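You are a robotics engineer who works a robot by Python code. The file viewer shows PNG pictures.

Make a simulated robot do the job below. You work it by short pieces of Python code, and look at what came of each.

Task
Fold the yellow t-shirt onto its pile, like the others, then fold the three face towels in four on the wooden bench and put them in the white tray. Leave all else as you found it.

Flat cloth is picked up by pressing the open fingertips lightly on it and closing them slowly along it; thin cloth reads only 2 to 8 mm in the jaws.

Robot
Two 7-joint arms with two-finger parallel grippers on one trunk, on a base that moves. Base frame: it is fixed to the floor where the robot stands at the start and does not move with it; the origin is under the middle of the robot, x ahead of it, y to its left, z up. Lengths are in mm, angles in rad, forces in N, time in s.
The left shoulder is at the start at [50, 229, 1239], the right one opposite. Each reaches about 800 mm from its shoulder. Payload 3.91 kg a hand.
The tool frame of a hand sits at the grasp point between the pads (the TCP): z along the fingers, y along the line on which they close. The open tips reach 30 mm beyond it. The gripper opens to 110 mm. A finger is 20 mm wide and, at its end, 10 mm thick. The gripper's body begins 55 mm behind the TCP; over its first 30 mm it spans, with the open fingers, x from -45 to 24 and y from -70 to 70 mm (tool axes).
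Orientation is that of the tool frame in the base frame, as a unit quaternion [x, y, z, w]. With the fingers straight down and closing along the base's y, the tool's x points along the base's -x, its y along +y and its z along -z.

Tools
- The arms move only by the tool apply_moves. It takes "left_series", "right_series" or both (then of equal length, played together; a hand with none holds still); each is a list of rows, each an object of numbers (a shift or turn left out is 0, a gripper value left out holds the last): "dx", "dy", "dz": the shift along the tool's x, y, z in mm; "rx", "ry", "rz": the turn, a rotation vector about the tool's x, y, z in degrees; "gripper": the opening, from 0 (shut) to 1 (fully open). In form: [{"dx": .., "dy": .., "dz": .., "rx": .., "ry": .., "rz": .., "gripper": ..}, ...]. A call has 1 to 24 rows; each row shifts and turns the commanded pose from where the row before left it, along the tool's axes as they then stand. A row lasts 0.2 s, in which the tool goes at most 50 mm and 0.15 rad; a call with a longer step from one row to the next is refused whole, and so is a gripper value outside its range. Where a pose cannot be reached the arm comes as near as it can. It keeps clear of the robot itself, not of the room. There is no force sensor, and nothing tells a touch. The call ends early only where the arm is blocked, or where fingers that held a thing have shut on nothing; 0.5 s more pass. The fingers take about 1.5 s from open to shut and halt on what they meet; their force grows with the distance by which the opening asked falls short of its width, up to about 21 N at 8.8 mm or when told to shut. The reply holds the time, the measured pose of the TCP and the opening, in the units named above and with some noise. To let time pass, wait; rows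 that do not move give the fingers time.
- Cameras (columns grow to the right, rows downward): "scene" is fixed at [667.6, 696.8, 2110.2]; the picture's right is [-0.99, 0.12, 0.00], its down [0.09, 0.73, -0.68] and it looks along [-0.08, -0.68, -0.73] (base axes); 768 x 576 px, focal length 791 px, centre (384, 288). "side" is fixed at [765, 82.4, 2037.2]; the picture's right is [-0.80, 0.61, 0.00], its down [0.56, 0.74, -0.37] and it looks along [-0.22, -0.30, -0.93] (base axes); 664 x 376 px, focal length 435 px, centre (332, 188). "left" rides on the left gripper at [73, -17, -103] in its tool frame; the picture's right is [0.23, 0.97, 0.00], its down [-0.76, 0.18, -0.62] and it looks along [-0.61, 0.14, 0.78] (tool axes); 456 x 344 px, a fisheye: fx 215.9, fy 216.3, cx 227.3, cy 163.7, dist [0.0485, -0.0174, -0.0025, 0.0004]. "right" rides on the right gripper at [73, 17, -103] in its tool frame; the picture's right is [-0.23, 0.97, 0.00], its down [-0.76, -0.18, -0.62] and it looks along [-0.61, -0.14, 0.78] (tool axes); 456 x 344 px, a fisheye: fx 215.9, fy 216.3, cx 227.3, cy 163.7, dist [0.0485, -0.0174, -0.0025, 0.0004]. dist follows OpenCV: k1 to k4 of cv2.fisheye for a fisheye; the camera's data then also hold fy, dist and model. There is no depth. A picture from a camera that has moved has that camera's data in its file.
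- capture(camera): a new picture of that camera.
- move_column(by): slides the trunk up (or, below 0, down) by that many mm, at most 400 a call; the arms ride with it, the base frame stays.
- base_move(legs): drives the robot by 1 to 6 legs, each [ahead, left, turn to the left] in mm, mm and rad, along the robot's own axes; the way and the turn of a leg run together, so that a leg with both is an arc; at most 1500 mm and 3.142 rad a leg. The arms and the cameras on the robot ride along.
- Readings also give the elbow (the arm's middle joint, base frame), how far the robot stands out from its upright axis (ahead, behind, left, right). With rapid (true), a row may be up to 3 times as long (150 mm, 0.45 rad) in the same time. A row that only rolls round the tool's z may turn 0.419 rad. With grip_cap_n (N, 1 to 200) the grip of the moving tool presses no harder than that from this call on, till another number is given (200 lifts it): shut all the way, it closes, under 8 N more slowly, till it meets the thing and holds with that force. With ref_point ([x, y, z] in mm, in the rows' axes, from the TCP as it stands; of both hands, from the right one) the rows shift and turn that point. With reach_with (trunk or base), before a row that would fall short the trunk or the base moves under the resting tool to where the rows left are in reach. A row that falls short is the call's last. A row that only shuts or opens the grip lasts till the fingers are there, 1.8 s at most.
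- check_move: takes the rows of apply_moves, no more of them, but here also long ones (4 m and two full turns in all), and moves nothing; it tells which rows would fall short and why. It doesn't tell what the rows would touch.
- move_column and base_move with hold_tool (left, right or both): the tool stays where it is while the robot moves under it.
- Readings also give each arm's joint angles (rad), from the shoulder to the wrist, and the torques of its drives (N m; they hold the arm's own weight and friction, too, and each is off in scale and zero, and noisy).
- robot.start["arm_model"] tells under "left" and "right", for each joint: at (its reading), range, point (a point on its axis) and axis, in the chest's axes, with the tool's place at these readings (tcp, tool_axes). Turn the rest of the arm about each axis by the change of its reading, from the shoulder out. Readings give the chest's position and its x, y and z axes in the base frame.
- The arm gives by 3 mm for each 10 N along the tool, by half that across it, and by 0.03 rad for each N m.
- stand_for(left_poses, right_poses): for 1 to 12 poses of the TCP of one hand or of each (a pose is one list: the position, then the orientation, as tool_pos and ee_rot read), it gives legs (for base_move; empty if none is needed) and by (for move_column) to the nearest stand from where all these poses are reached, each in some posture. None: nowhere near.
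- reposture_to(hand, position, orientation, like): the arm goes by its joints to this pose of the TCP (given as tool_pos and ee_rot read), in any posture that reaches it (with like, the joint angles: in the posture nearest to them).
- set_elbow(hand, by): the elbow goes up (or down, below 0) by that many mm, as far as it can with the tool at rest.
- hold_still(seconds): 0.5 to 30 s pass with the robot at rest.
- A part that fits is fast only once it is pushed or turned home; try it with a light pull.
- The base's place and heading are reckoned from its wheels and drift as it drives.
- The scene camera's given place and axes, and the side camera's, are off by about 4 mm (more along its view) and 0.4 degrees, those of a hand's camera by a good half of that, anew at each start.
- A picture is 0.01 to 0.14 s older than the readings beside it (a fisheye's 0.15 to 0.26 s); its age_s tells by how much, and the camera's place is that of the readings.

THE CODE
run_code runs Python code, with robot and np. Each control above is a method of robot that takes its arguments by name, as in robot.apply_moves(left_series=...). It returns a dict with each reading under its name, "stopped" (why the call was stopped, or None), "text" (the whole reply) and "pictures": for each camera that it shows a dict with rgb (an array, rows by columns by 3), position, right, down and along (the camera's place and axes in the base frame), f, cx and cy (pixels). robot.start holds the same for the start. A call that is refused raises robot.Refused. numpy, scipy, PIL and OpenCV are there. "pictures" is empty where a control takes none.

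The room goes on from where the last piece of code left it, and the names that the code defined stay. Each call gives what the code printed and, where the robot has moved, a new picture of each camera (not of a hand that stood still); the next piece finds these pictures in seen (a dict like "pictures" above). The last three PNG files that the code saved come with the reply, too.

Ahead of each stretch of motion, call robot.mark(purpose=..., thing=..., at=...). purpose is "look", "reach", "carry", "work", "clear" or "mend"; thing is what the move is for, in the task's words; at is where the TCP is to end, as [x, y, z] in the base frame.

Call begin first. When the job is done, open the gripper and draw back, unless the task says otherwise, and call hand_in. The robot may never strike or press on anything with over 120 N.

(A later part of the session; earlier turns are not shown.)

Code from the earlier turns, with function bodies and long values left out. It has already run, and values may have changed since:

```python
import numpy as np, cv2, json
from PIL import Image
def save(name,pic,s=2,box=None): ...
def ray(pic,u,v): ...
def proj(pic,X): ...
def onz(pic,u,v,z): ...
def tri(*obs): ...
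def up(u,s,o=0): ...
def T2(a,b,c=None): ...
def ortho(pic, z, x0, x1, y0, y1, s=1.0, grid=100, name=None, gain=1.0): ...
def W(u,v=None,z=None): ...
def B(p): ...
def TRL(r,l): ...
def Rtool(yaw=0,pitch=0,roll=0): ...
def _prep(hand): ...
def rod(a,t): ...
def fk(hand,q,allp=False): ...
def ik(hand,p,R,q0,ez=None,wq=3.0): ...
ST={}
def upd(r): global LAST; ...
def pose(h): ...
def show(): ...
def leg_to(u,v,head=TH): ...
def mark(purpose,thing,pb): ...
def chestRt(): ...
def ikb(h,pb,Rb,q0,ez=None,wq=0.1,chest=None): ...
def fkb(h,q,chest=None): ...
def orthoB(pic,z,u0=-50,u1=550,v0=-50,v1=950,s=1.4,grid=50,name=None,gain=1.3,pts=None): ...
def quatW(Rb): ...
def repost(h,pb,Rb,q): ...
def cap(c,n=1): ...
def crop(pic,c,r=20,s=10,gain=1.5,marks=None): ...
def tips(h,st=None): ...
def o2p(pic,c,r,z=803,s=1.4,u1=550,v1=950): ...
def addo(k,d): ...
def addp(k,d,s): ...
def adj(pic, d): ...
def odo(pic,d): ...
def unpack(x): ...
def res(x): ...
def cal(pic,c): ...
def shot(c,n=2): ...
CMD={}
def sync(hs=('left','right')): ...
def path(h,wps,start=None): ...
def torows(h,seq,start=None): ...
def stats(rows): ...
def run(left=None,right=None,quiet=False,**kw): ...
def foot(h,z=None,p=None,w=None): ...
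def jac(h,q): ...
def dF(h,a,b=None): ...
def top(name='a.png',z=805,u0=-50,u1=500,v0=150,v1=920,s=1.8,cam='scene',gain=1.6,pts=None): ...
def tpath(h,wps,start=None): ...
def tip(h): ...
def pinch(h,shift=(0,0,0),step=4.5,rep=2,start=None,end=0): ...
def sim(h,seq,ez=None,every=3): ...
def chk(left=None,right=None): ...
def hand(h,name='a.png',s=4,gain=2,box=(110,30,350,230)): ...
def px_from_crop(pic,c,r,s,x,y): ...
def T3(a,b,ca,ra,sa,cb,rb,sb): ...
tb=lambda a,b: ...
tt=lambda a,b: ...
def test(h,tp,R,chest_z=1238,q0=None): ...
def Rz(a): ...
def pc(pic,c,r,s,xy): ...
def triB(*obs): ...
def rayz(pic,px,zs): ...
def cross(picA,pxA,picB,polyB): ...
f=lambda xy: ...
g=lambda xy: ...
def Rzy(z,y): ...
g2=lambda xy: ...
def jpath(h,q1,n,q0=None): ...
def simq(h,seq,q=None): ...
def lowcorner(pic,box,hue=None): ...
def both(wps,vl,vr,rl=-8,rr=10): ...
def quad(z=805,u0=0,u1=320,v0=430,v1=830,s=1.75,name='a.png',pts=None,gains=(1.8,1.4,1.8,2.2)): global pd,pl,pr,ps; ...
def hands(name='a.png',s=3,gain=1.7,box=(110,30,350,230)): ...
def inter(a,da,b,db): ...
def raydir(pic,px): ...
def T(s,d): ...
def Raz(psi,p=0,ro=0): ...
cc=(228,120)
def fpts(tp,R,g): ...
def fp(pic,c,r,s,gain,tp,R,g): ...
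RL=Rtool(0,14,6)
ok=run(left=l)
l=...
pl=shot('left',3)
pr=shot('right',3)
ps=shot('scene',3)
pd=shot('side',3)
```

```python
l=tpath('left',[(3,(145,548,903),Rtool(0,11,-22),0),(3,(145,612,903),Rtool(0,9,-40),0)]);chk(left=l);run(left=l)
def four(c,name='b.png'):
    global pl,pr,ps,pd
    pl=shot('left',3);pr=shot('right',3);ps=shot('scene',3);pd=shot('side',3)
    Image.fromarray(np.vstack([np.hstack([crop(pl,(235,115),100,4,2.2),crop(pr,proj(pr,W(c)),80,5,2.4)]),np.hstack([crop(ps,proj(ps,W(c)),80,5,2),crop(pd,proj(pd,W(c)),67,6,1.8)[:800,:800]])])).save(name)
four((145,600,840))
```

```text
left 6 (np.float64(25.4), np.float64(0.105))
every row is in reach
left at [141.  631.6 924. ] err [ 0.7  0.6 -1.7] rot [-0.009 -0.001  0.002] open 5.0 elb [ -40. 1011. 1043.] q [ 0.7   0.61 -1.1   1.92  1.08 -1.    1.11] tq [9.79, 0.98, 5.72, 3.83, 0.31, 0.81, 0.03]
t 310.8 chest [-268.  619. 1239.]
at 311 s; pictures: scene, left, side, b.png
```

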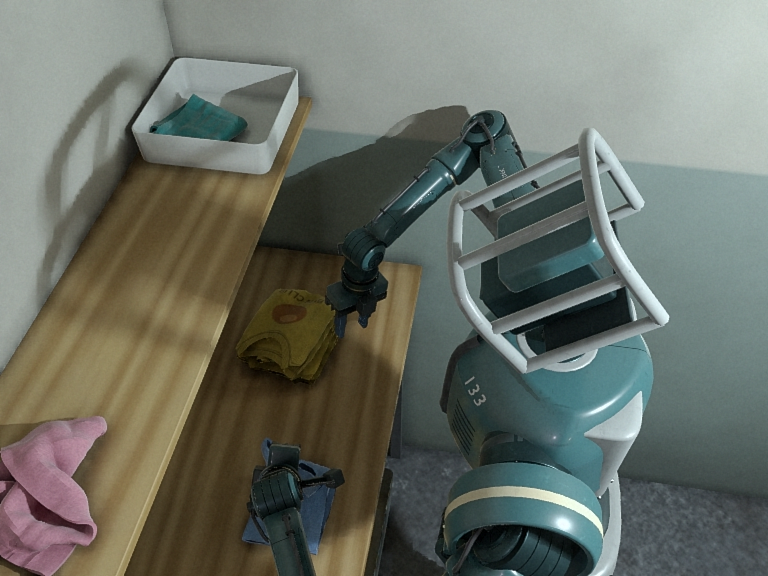

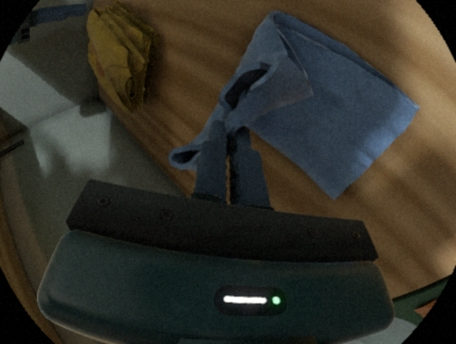

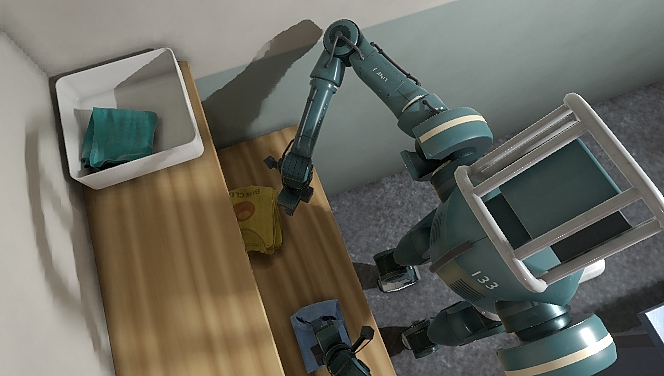

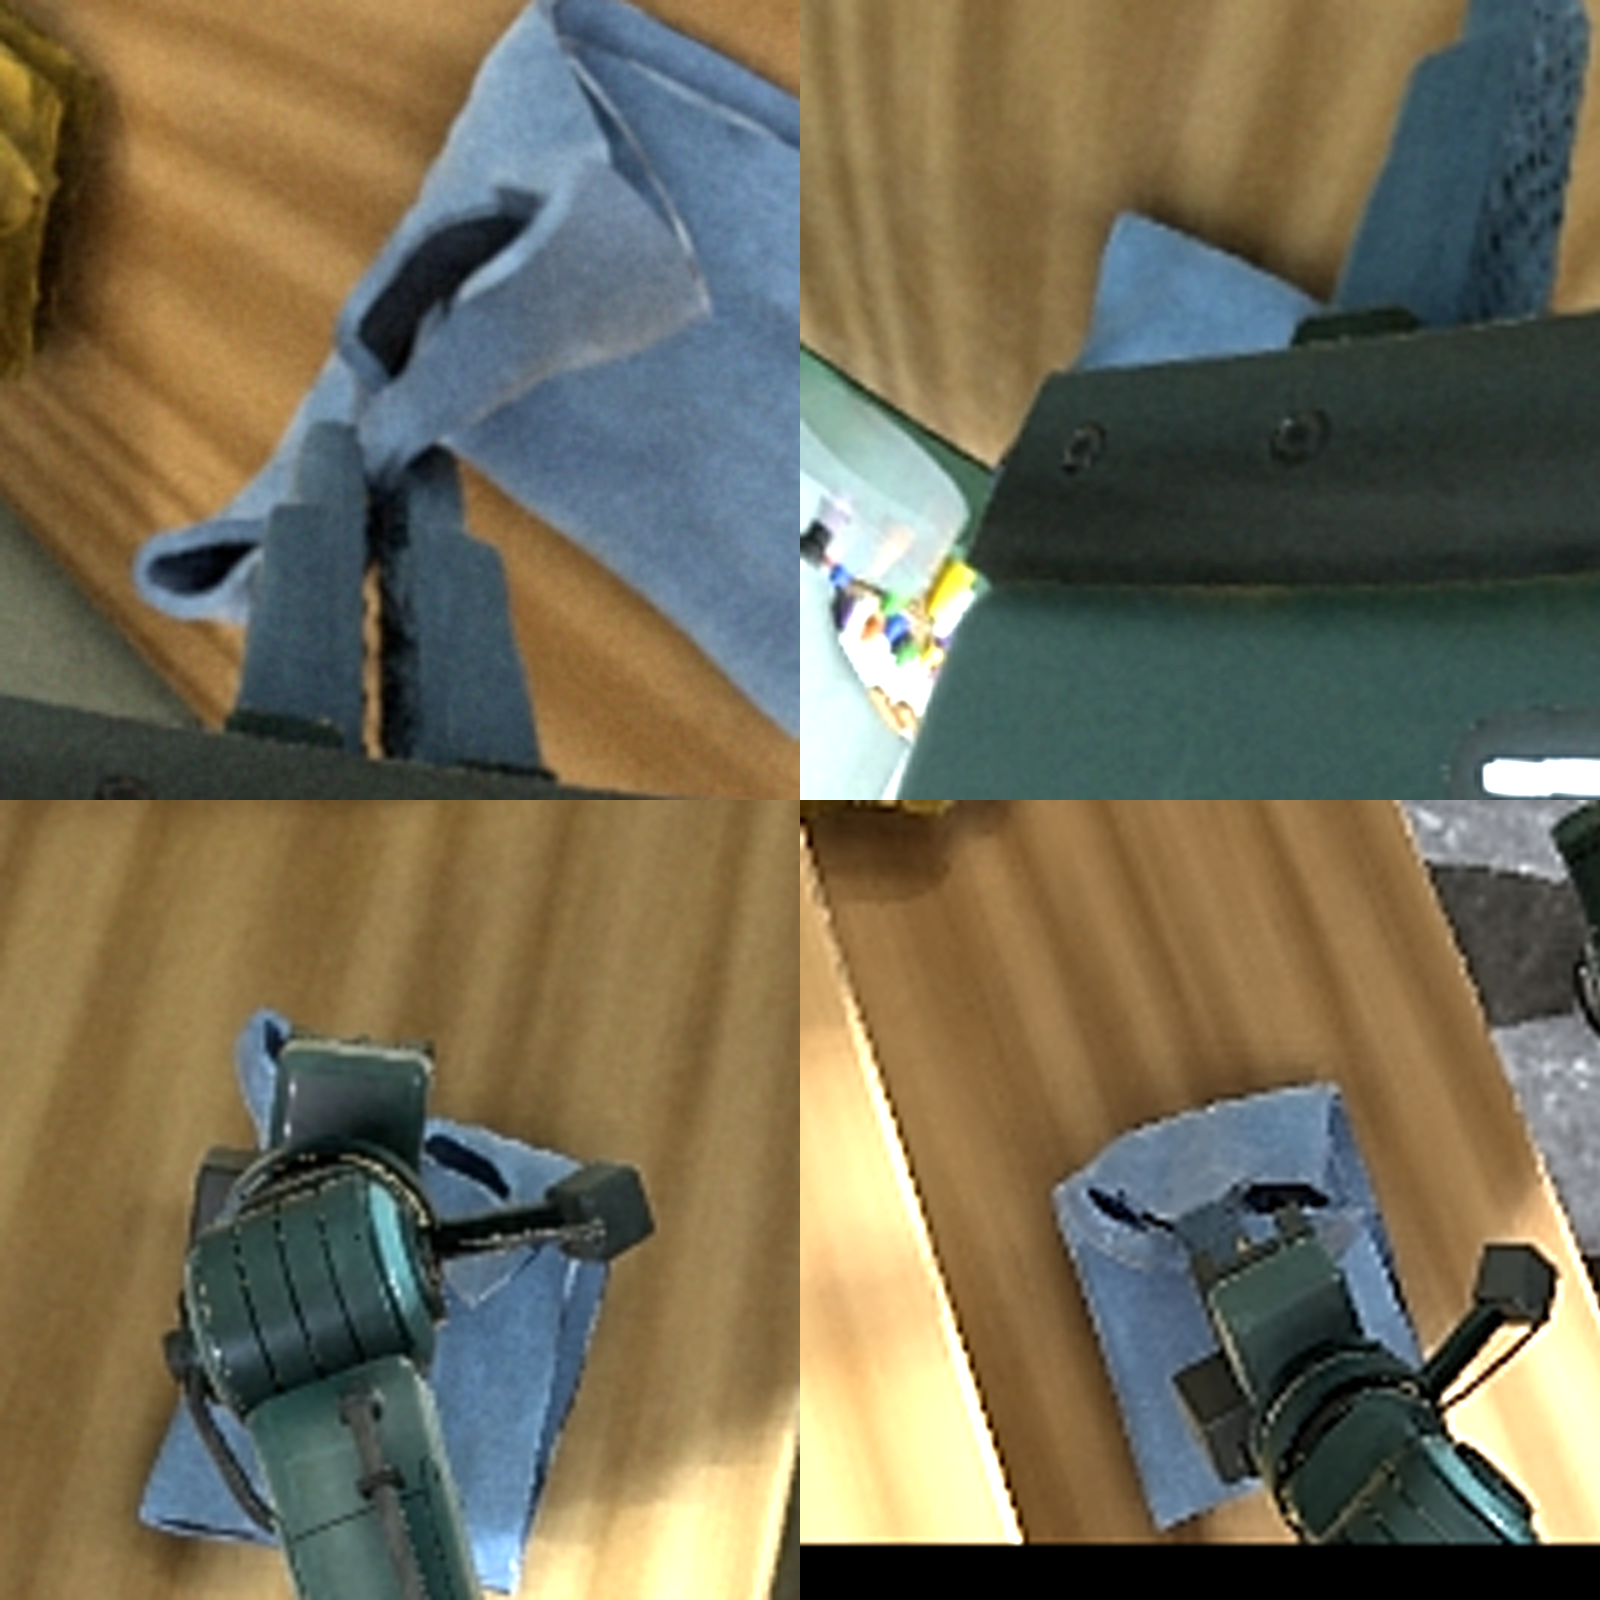

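```python
l=tpath('left',[(2,(145,655,890),Rtool(0,8,-48),0),(2,(145,688,858),Rtool(0,8,-52),0)]);chk(left=l);run(left=l)
four((145,660,830))
quad(808,20,260,500,790,2.2,'a.png')
```

```text
left 4 (np.float64(25.4), np.float64(0.07))
every row is in reach
left at [141.  712.  873.6] err [ 0.2  0.5 -2.7] rot [ 0.001  0.005 -0.   ] open 4.8 elb [-101. 1062. 1045.] q [ 0.5   0.81 -0.99  1.78  1.57 -0.74  0.51] tq [8.47, 3.81, 5.03, 4.41, 0.42, 0.54, 0.11]
t 312.4 chest [-268.  619. 1239.]
at 313 s; pictures: scene, left, side, b.png, a.png
```

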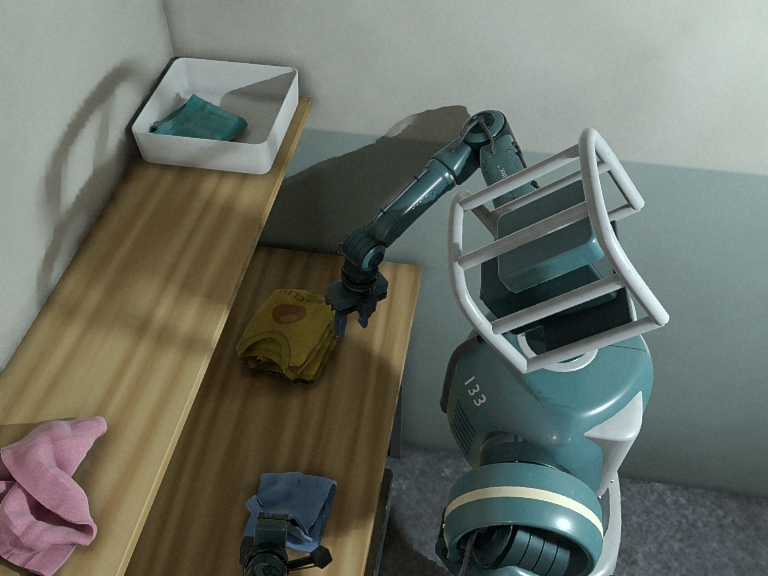

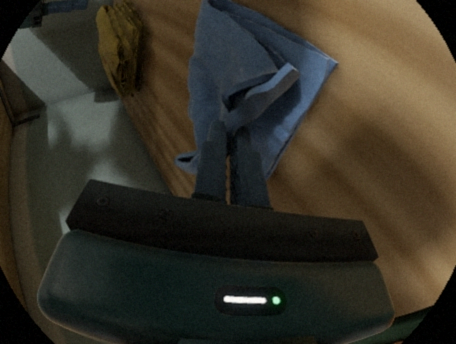

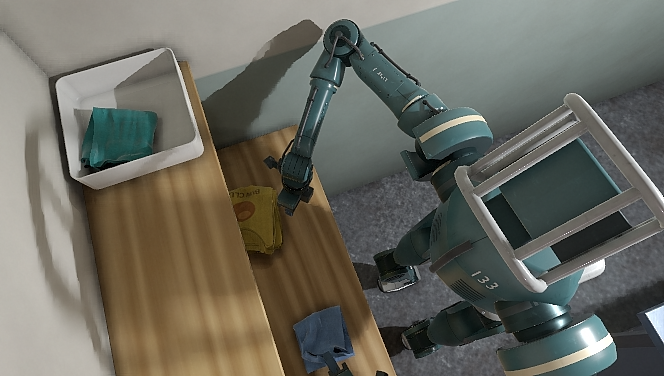

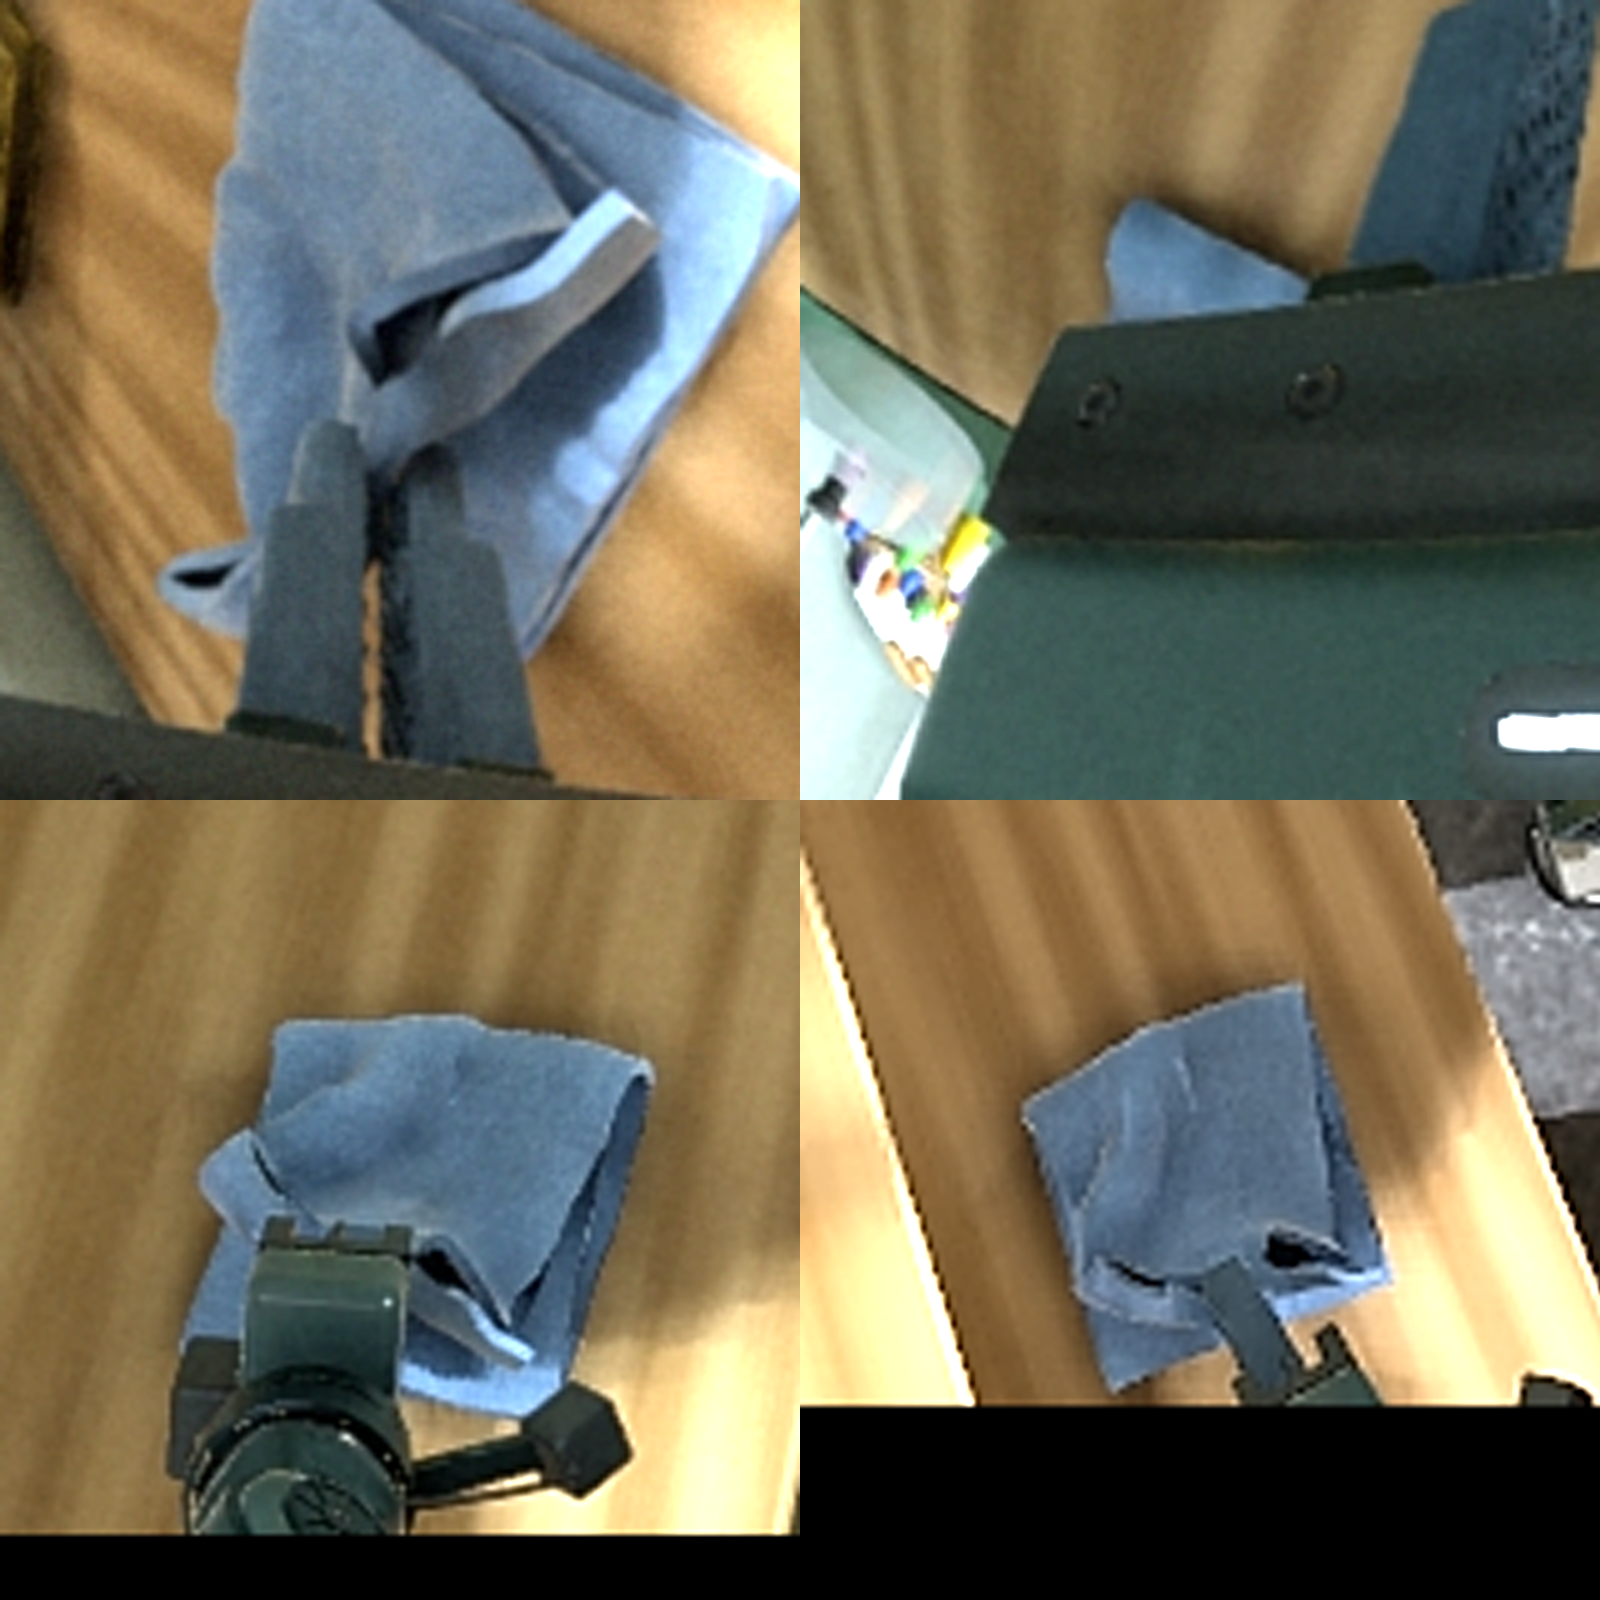

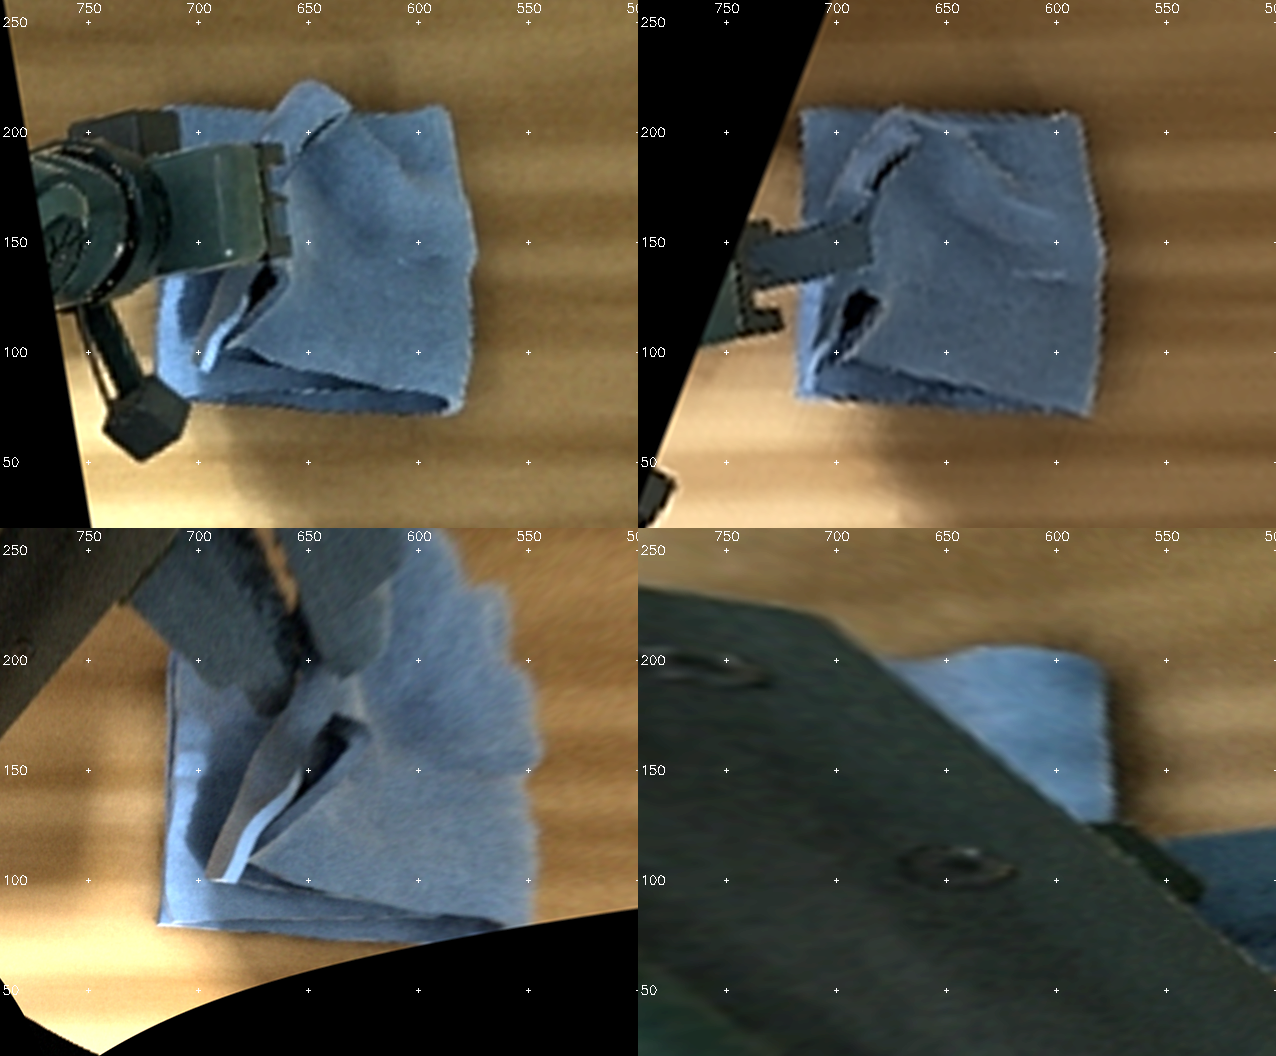

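```python
Rf=Rtool(0,8,-55)
l=tpath('left',[(3,(142,699,826),Rf,0)]);chk(left=l);run(left=l)
mark('clear','blue face towel',(135,795,880))
l=tpath('left',[(2,(142,700,830),Rf,18),(4,(142,735,830),Rf,18),(3,(138,770,865),Rtool(0,8,-48),26)]);chk(left=l);run(left=l)
four((145,660,815))
quad(812,20,260,500,790,2.2,'a.png')
```

```text
left 3 (np.float64(11.8), np.float64(0.017))
every row is in reach
left at [137.8 723.4 840. ] err [-0.   0.1 -3. ] rot [-0.009  0.004 -0.002] open 4.8 elb [-116. 1056. 1030.] q [ 0.4   0.78 -0.94  1.66  1.73 -0.72  0.26] tq [8.55, 4.12, 4.51, 4.46, 0.43, 0.25, 0.1]
t 313.7 chest [-268.  619. 1239.]
left 9 (np.float64(21.1), np.float64(0.041))
every row is in reach
left at [134.  792.3 881.5] err [ 0.2  0.3 -3.4] rot [-0.007  0.008  0.002] open 26.2 elb [-129. 1102. 1082.] q [ 0.45  1.   -0.92  1.81  1.73 -0.8   0.36] tq [7.95, 5.19, 5.81, 3.24, 0.6, 0.29, 0.01]
t 316.0 chest [-268.  619. 1239.]
at 316 s; pictures: scene, left, side, b.png, a.png
```

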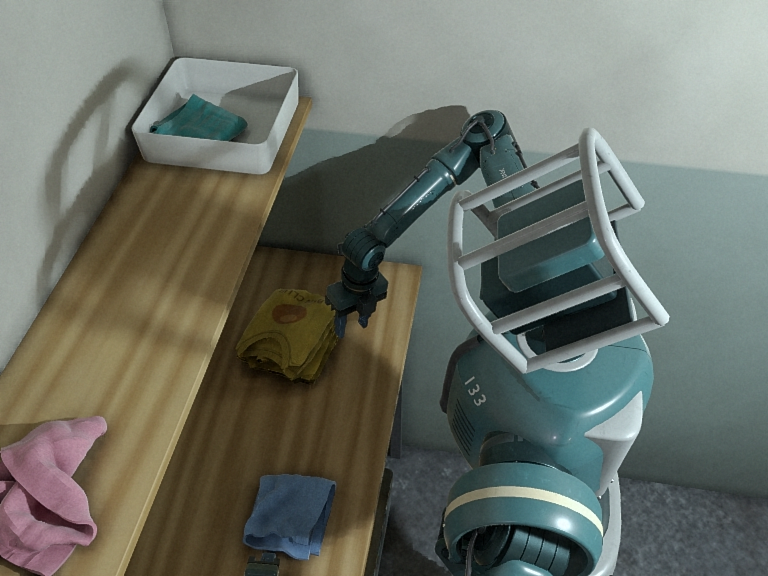

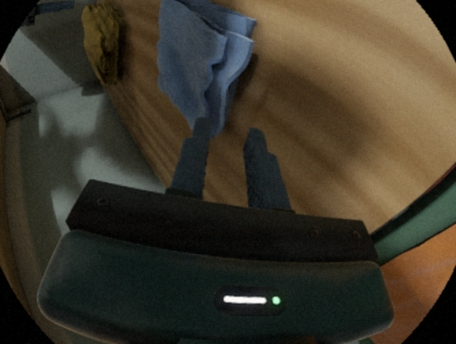

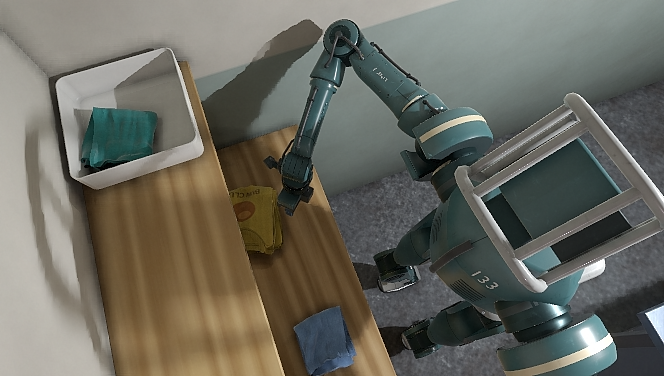

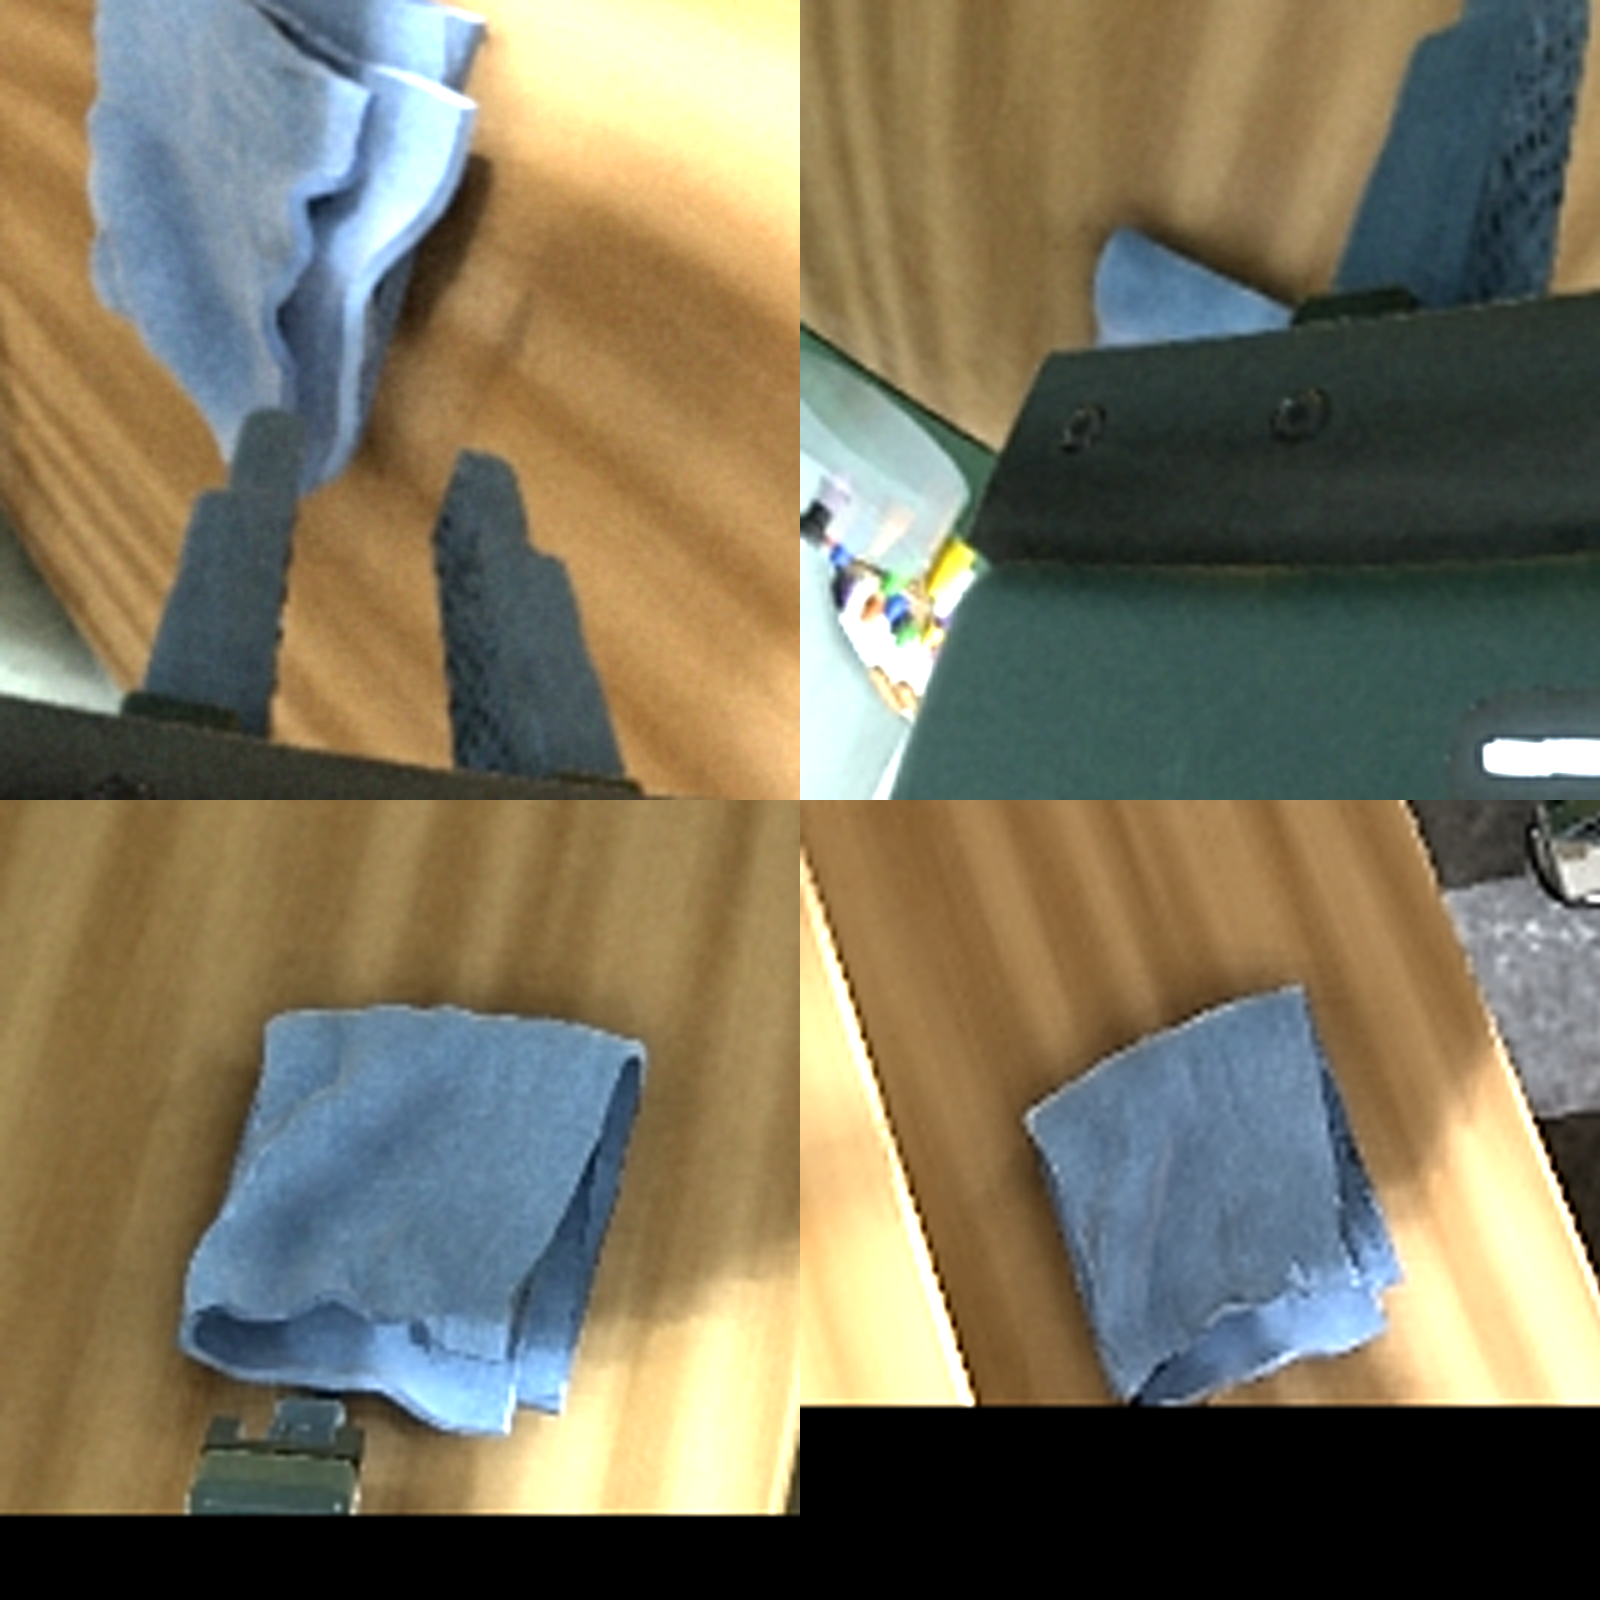

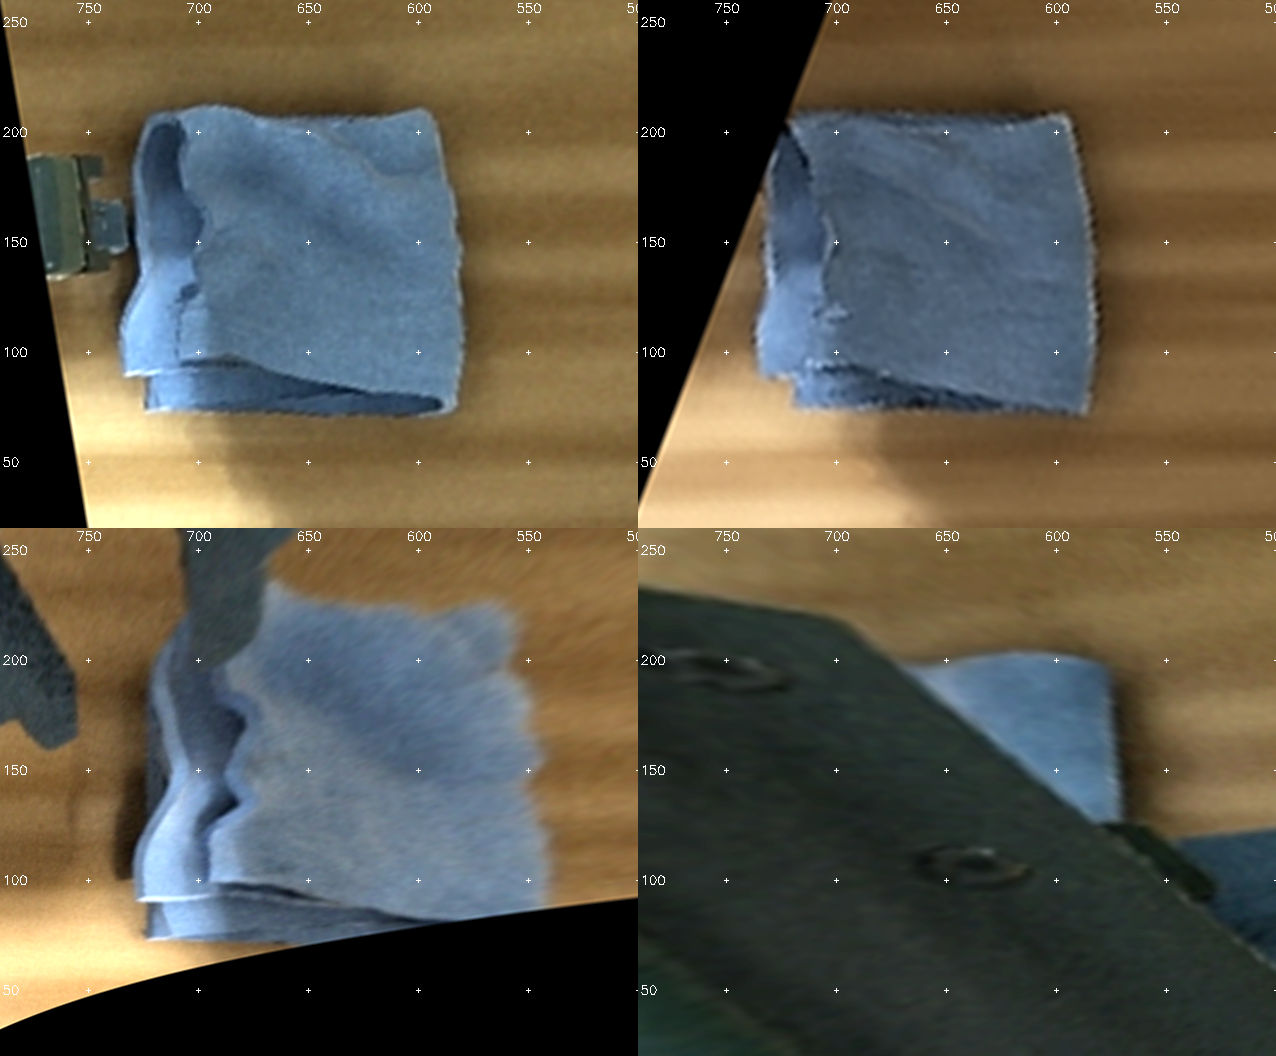

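```python
RR=Rtool(180,2,9)
mark('reach','blue face towel',(141,596,834))
r=tpath('right',[(5,(112,450,900),Rtool(162,6,6),44),(6,(140,600,852),RR,45)])
chk(right=r);run(right=r)
pr=shot('right',3);pl=shot('left',3);ps=shot('scene',3)
tr=np.array([141,600,804.])
Image.fromarray(np.hstack([orthoB(p,812,50,240,550,760,3,gain=g,pts=fpts(tr,RR,45)) for p,g in((pr,2.4),(pl,1.8),(ps,2.0))])).save('a.png')
Image.fromarray(fp(pr,cc,100,4,2.4,tr,RR,45)).save('b.png')
```

```text
right 11 (np.float64(30.1), np.float64(0.093))
every row is in reach
right at [139.5 596.  881.4] err [ 0.6  0.6 -0.2] rot [-0.002 -0.001 -0.002] open 43.7 elb [  77.  301. 1199.] q [ 1.46  0.35 -1.99  1.73  1.37 -0.98 -1.69] tq [13.04, 0.72, 4.89, 1.23, -0.08, 0.25, 0.08]
t 318.8 chest [-268.  619. 1239.]
at 319 s; pictures: scene, right, side, a.png, b.png
```

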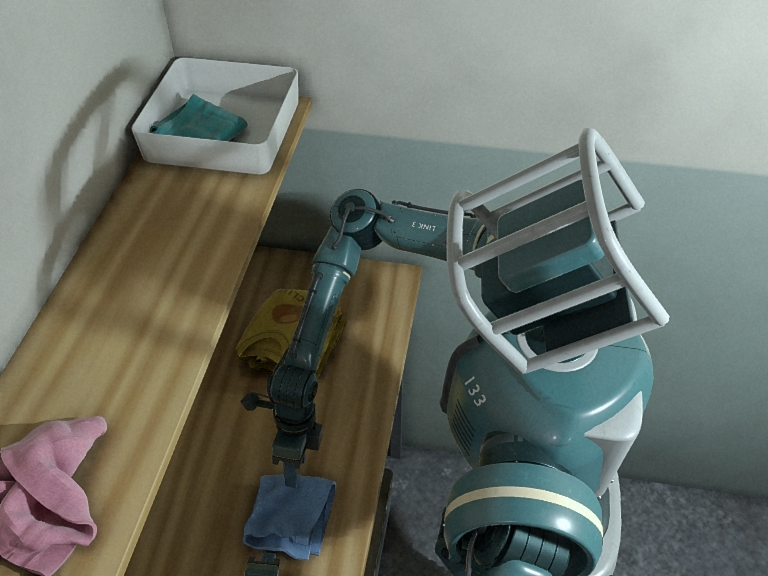

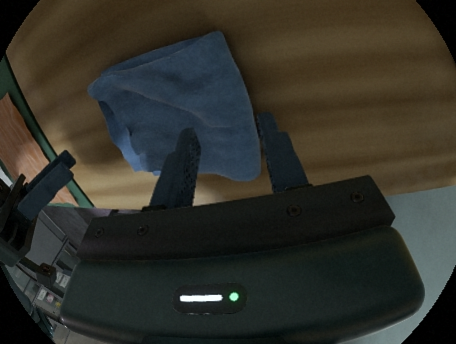

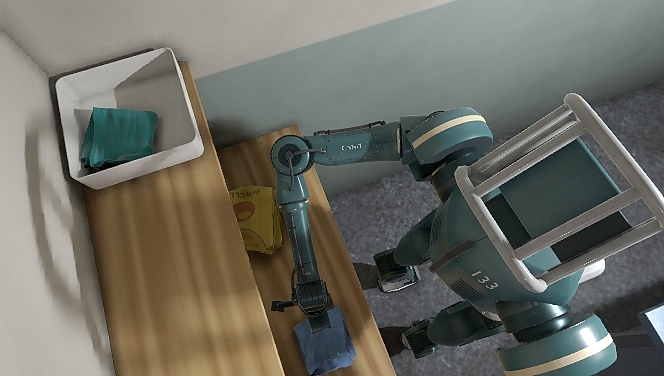

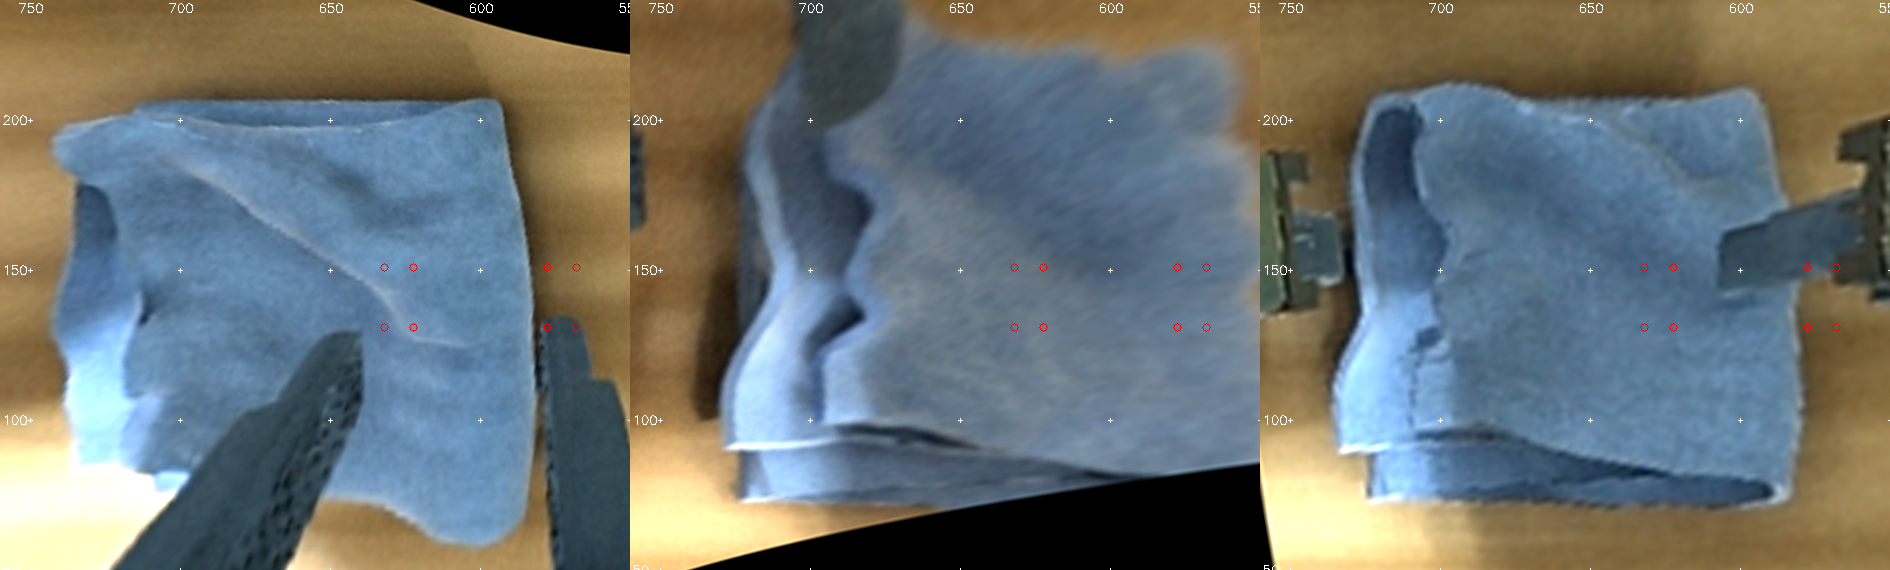

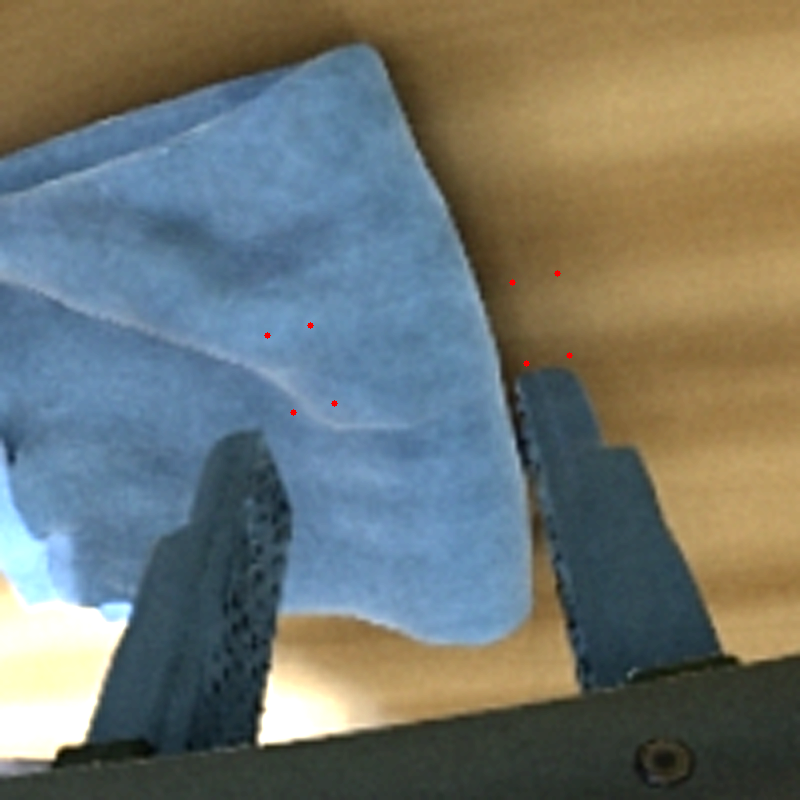

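```python
def pinch2(h,shift,start=None,step=4.0):
    p,R,g=start or CMD[h];gs=list(np.arange(g-step,13,-step))+[0,0,0];n=len(gs);shift=np.array(shift,float)
    return [[p+shift*min(1,(i+1)/(n-1))+[0,0,0.02*(i%2)],R,x] for i,x in enumerate(gs)]+[[p+shift,R,0]]*2
RR=Rtool(180,2,11);A0=dict(ST)
r=tpath('right',[(3,(141,599,816),RR,46),(2,(141,599,804),RR,46)]);run(right=r);print(dF('right',A0))
pr=shot('right',3);Image.fromarray(crop(pr,cc,100,4,2.4)).save('b.png')
```

```text
right at [141.2 593.8 835.7] err [1.3 0.5 2.3] rot [ 0.004 -0.003  0.002] open 46.8 elb [  72.  302. 1168.] q [ 1.36  0.35 -2.02  1.64  1.3  -0.88 -1.73] tq [10.54, 0.37, 3.55, 0.96, -0.15, 0.21, -0.01]
t 320.3 chest [-268.  619. 1238.]
[-0.3 -1.8  6.8]
at 320 s; pictures: scene, right, side, b.png
```

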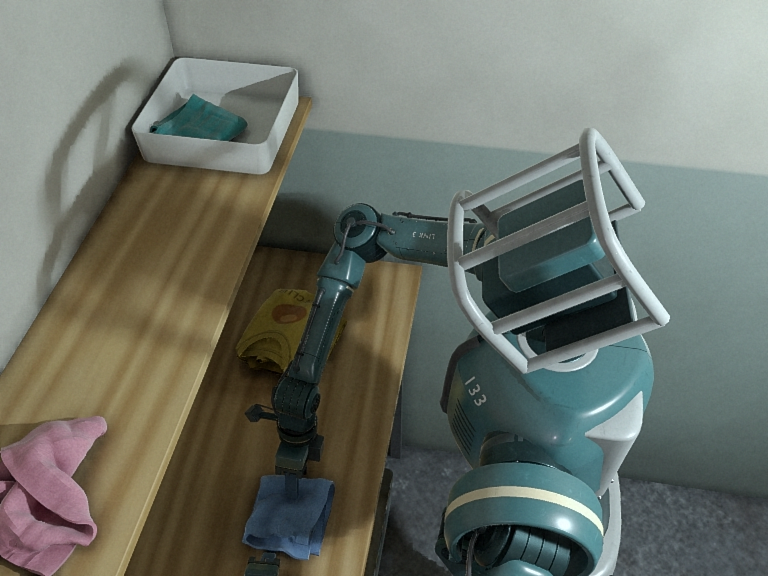

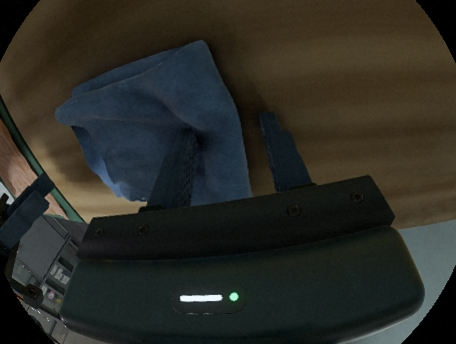

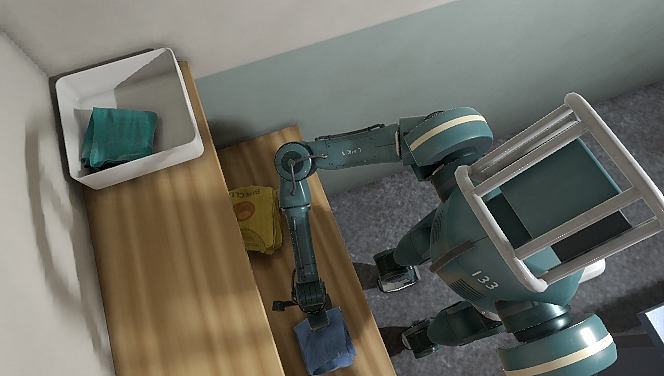

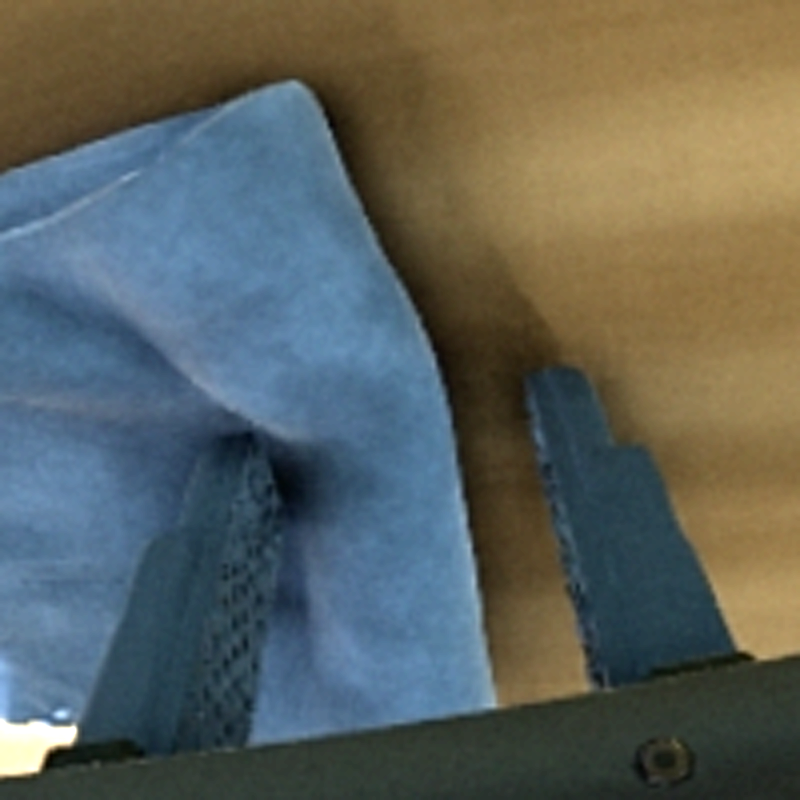

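```python
r=pinch2('right',(0,15,0))
ok=run(right=r)
pr=shot('right',3);Image.fromarray(crop(pr,cc,100,4,2.4)).save('b.png')
```

```text
right at [143.1 608.  839.4] err [ 3.1 -0.3  6. ] rot [ 0.003 -0.008  0.003] open 10.6 elb [  75.  313. 1167.] q [ 1.36  0.31 -2.    1.62  1.31 -0.9  -1.72] tq [7.62, -0.62, 1.88, 1.22, 0.31, 0.34, 0.08]
t 322.9 chest [-269.  619. 1238.]
at 323 s; pictures: scene, right, side, b.png
```

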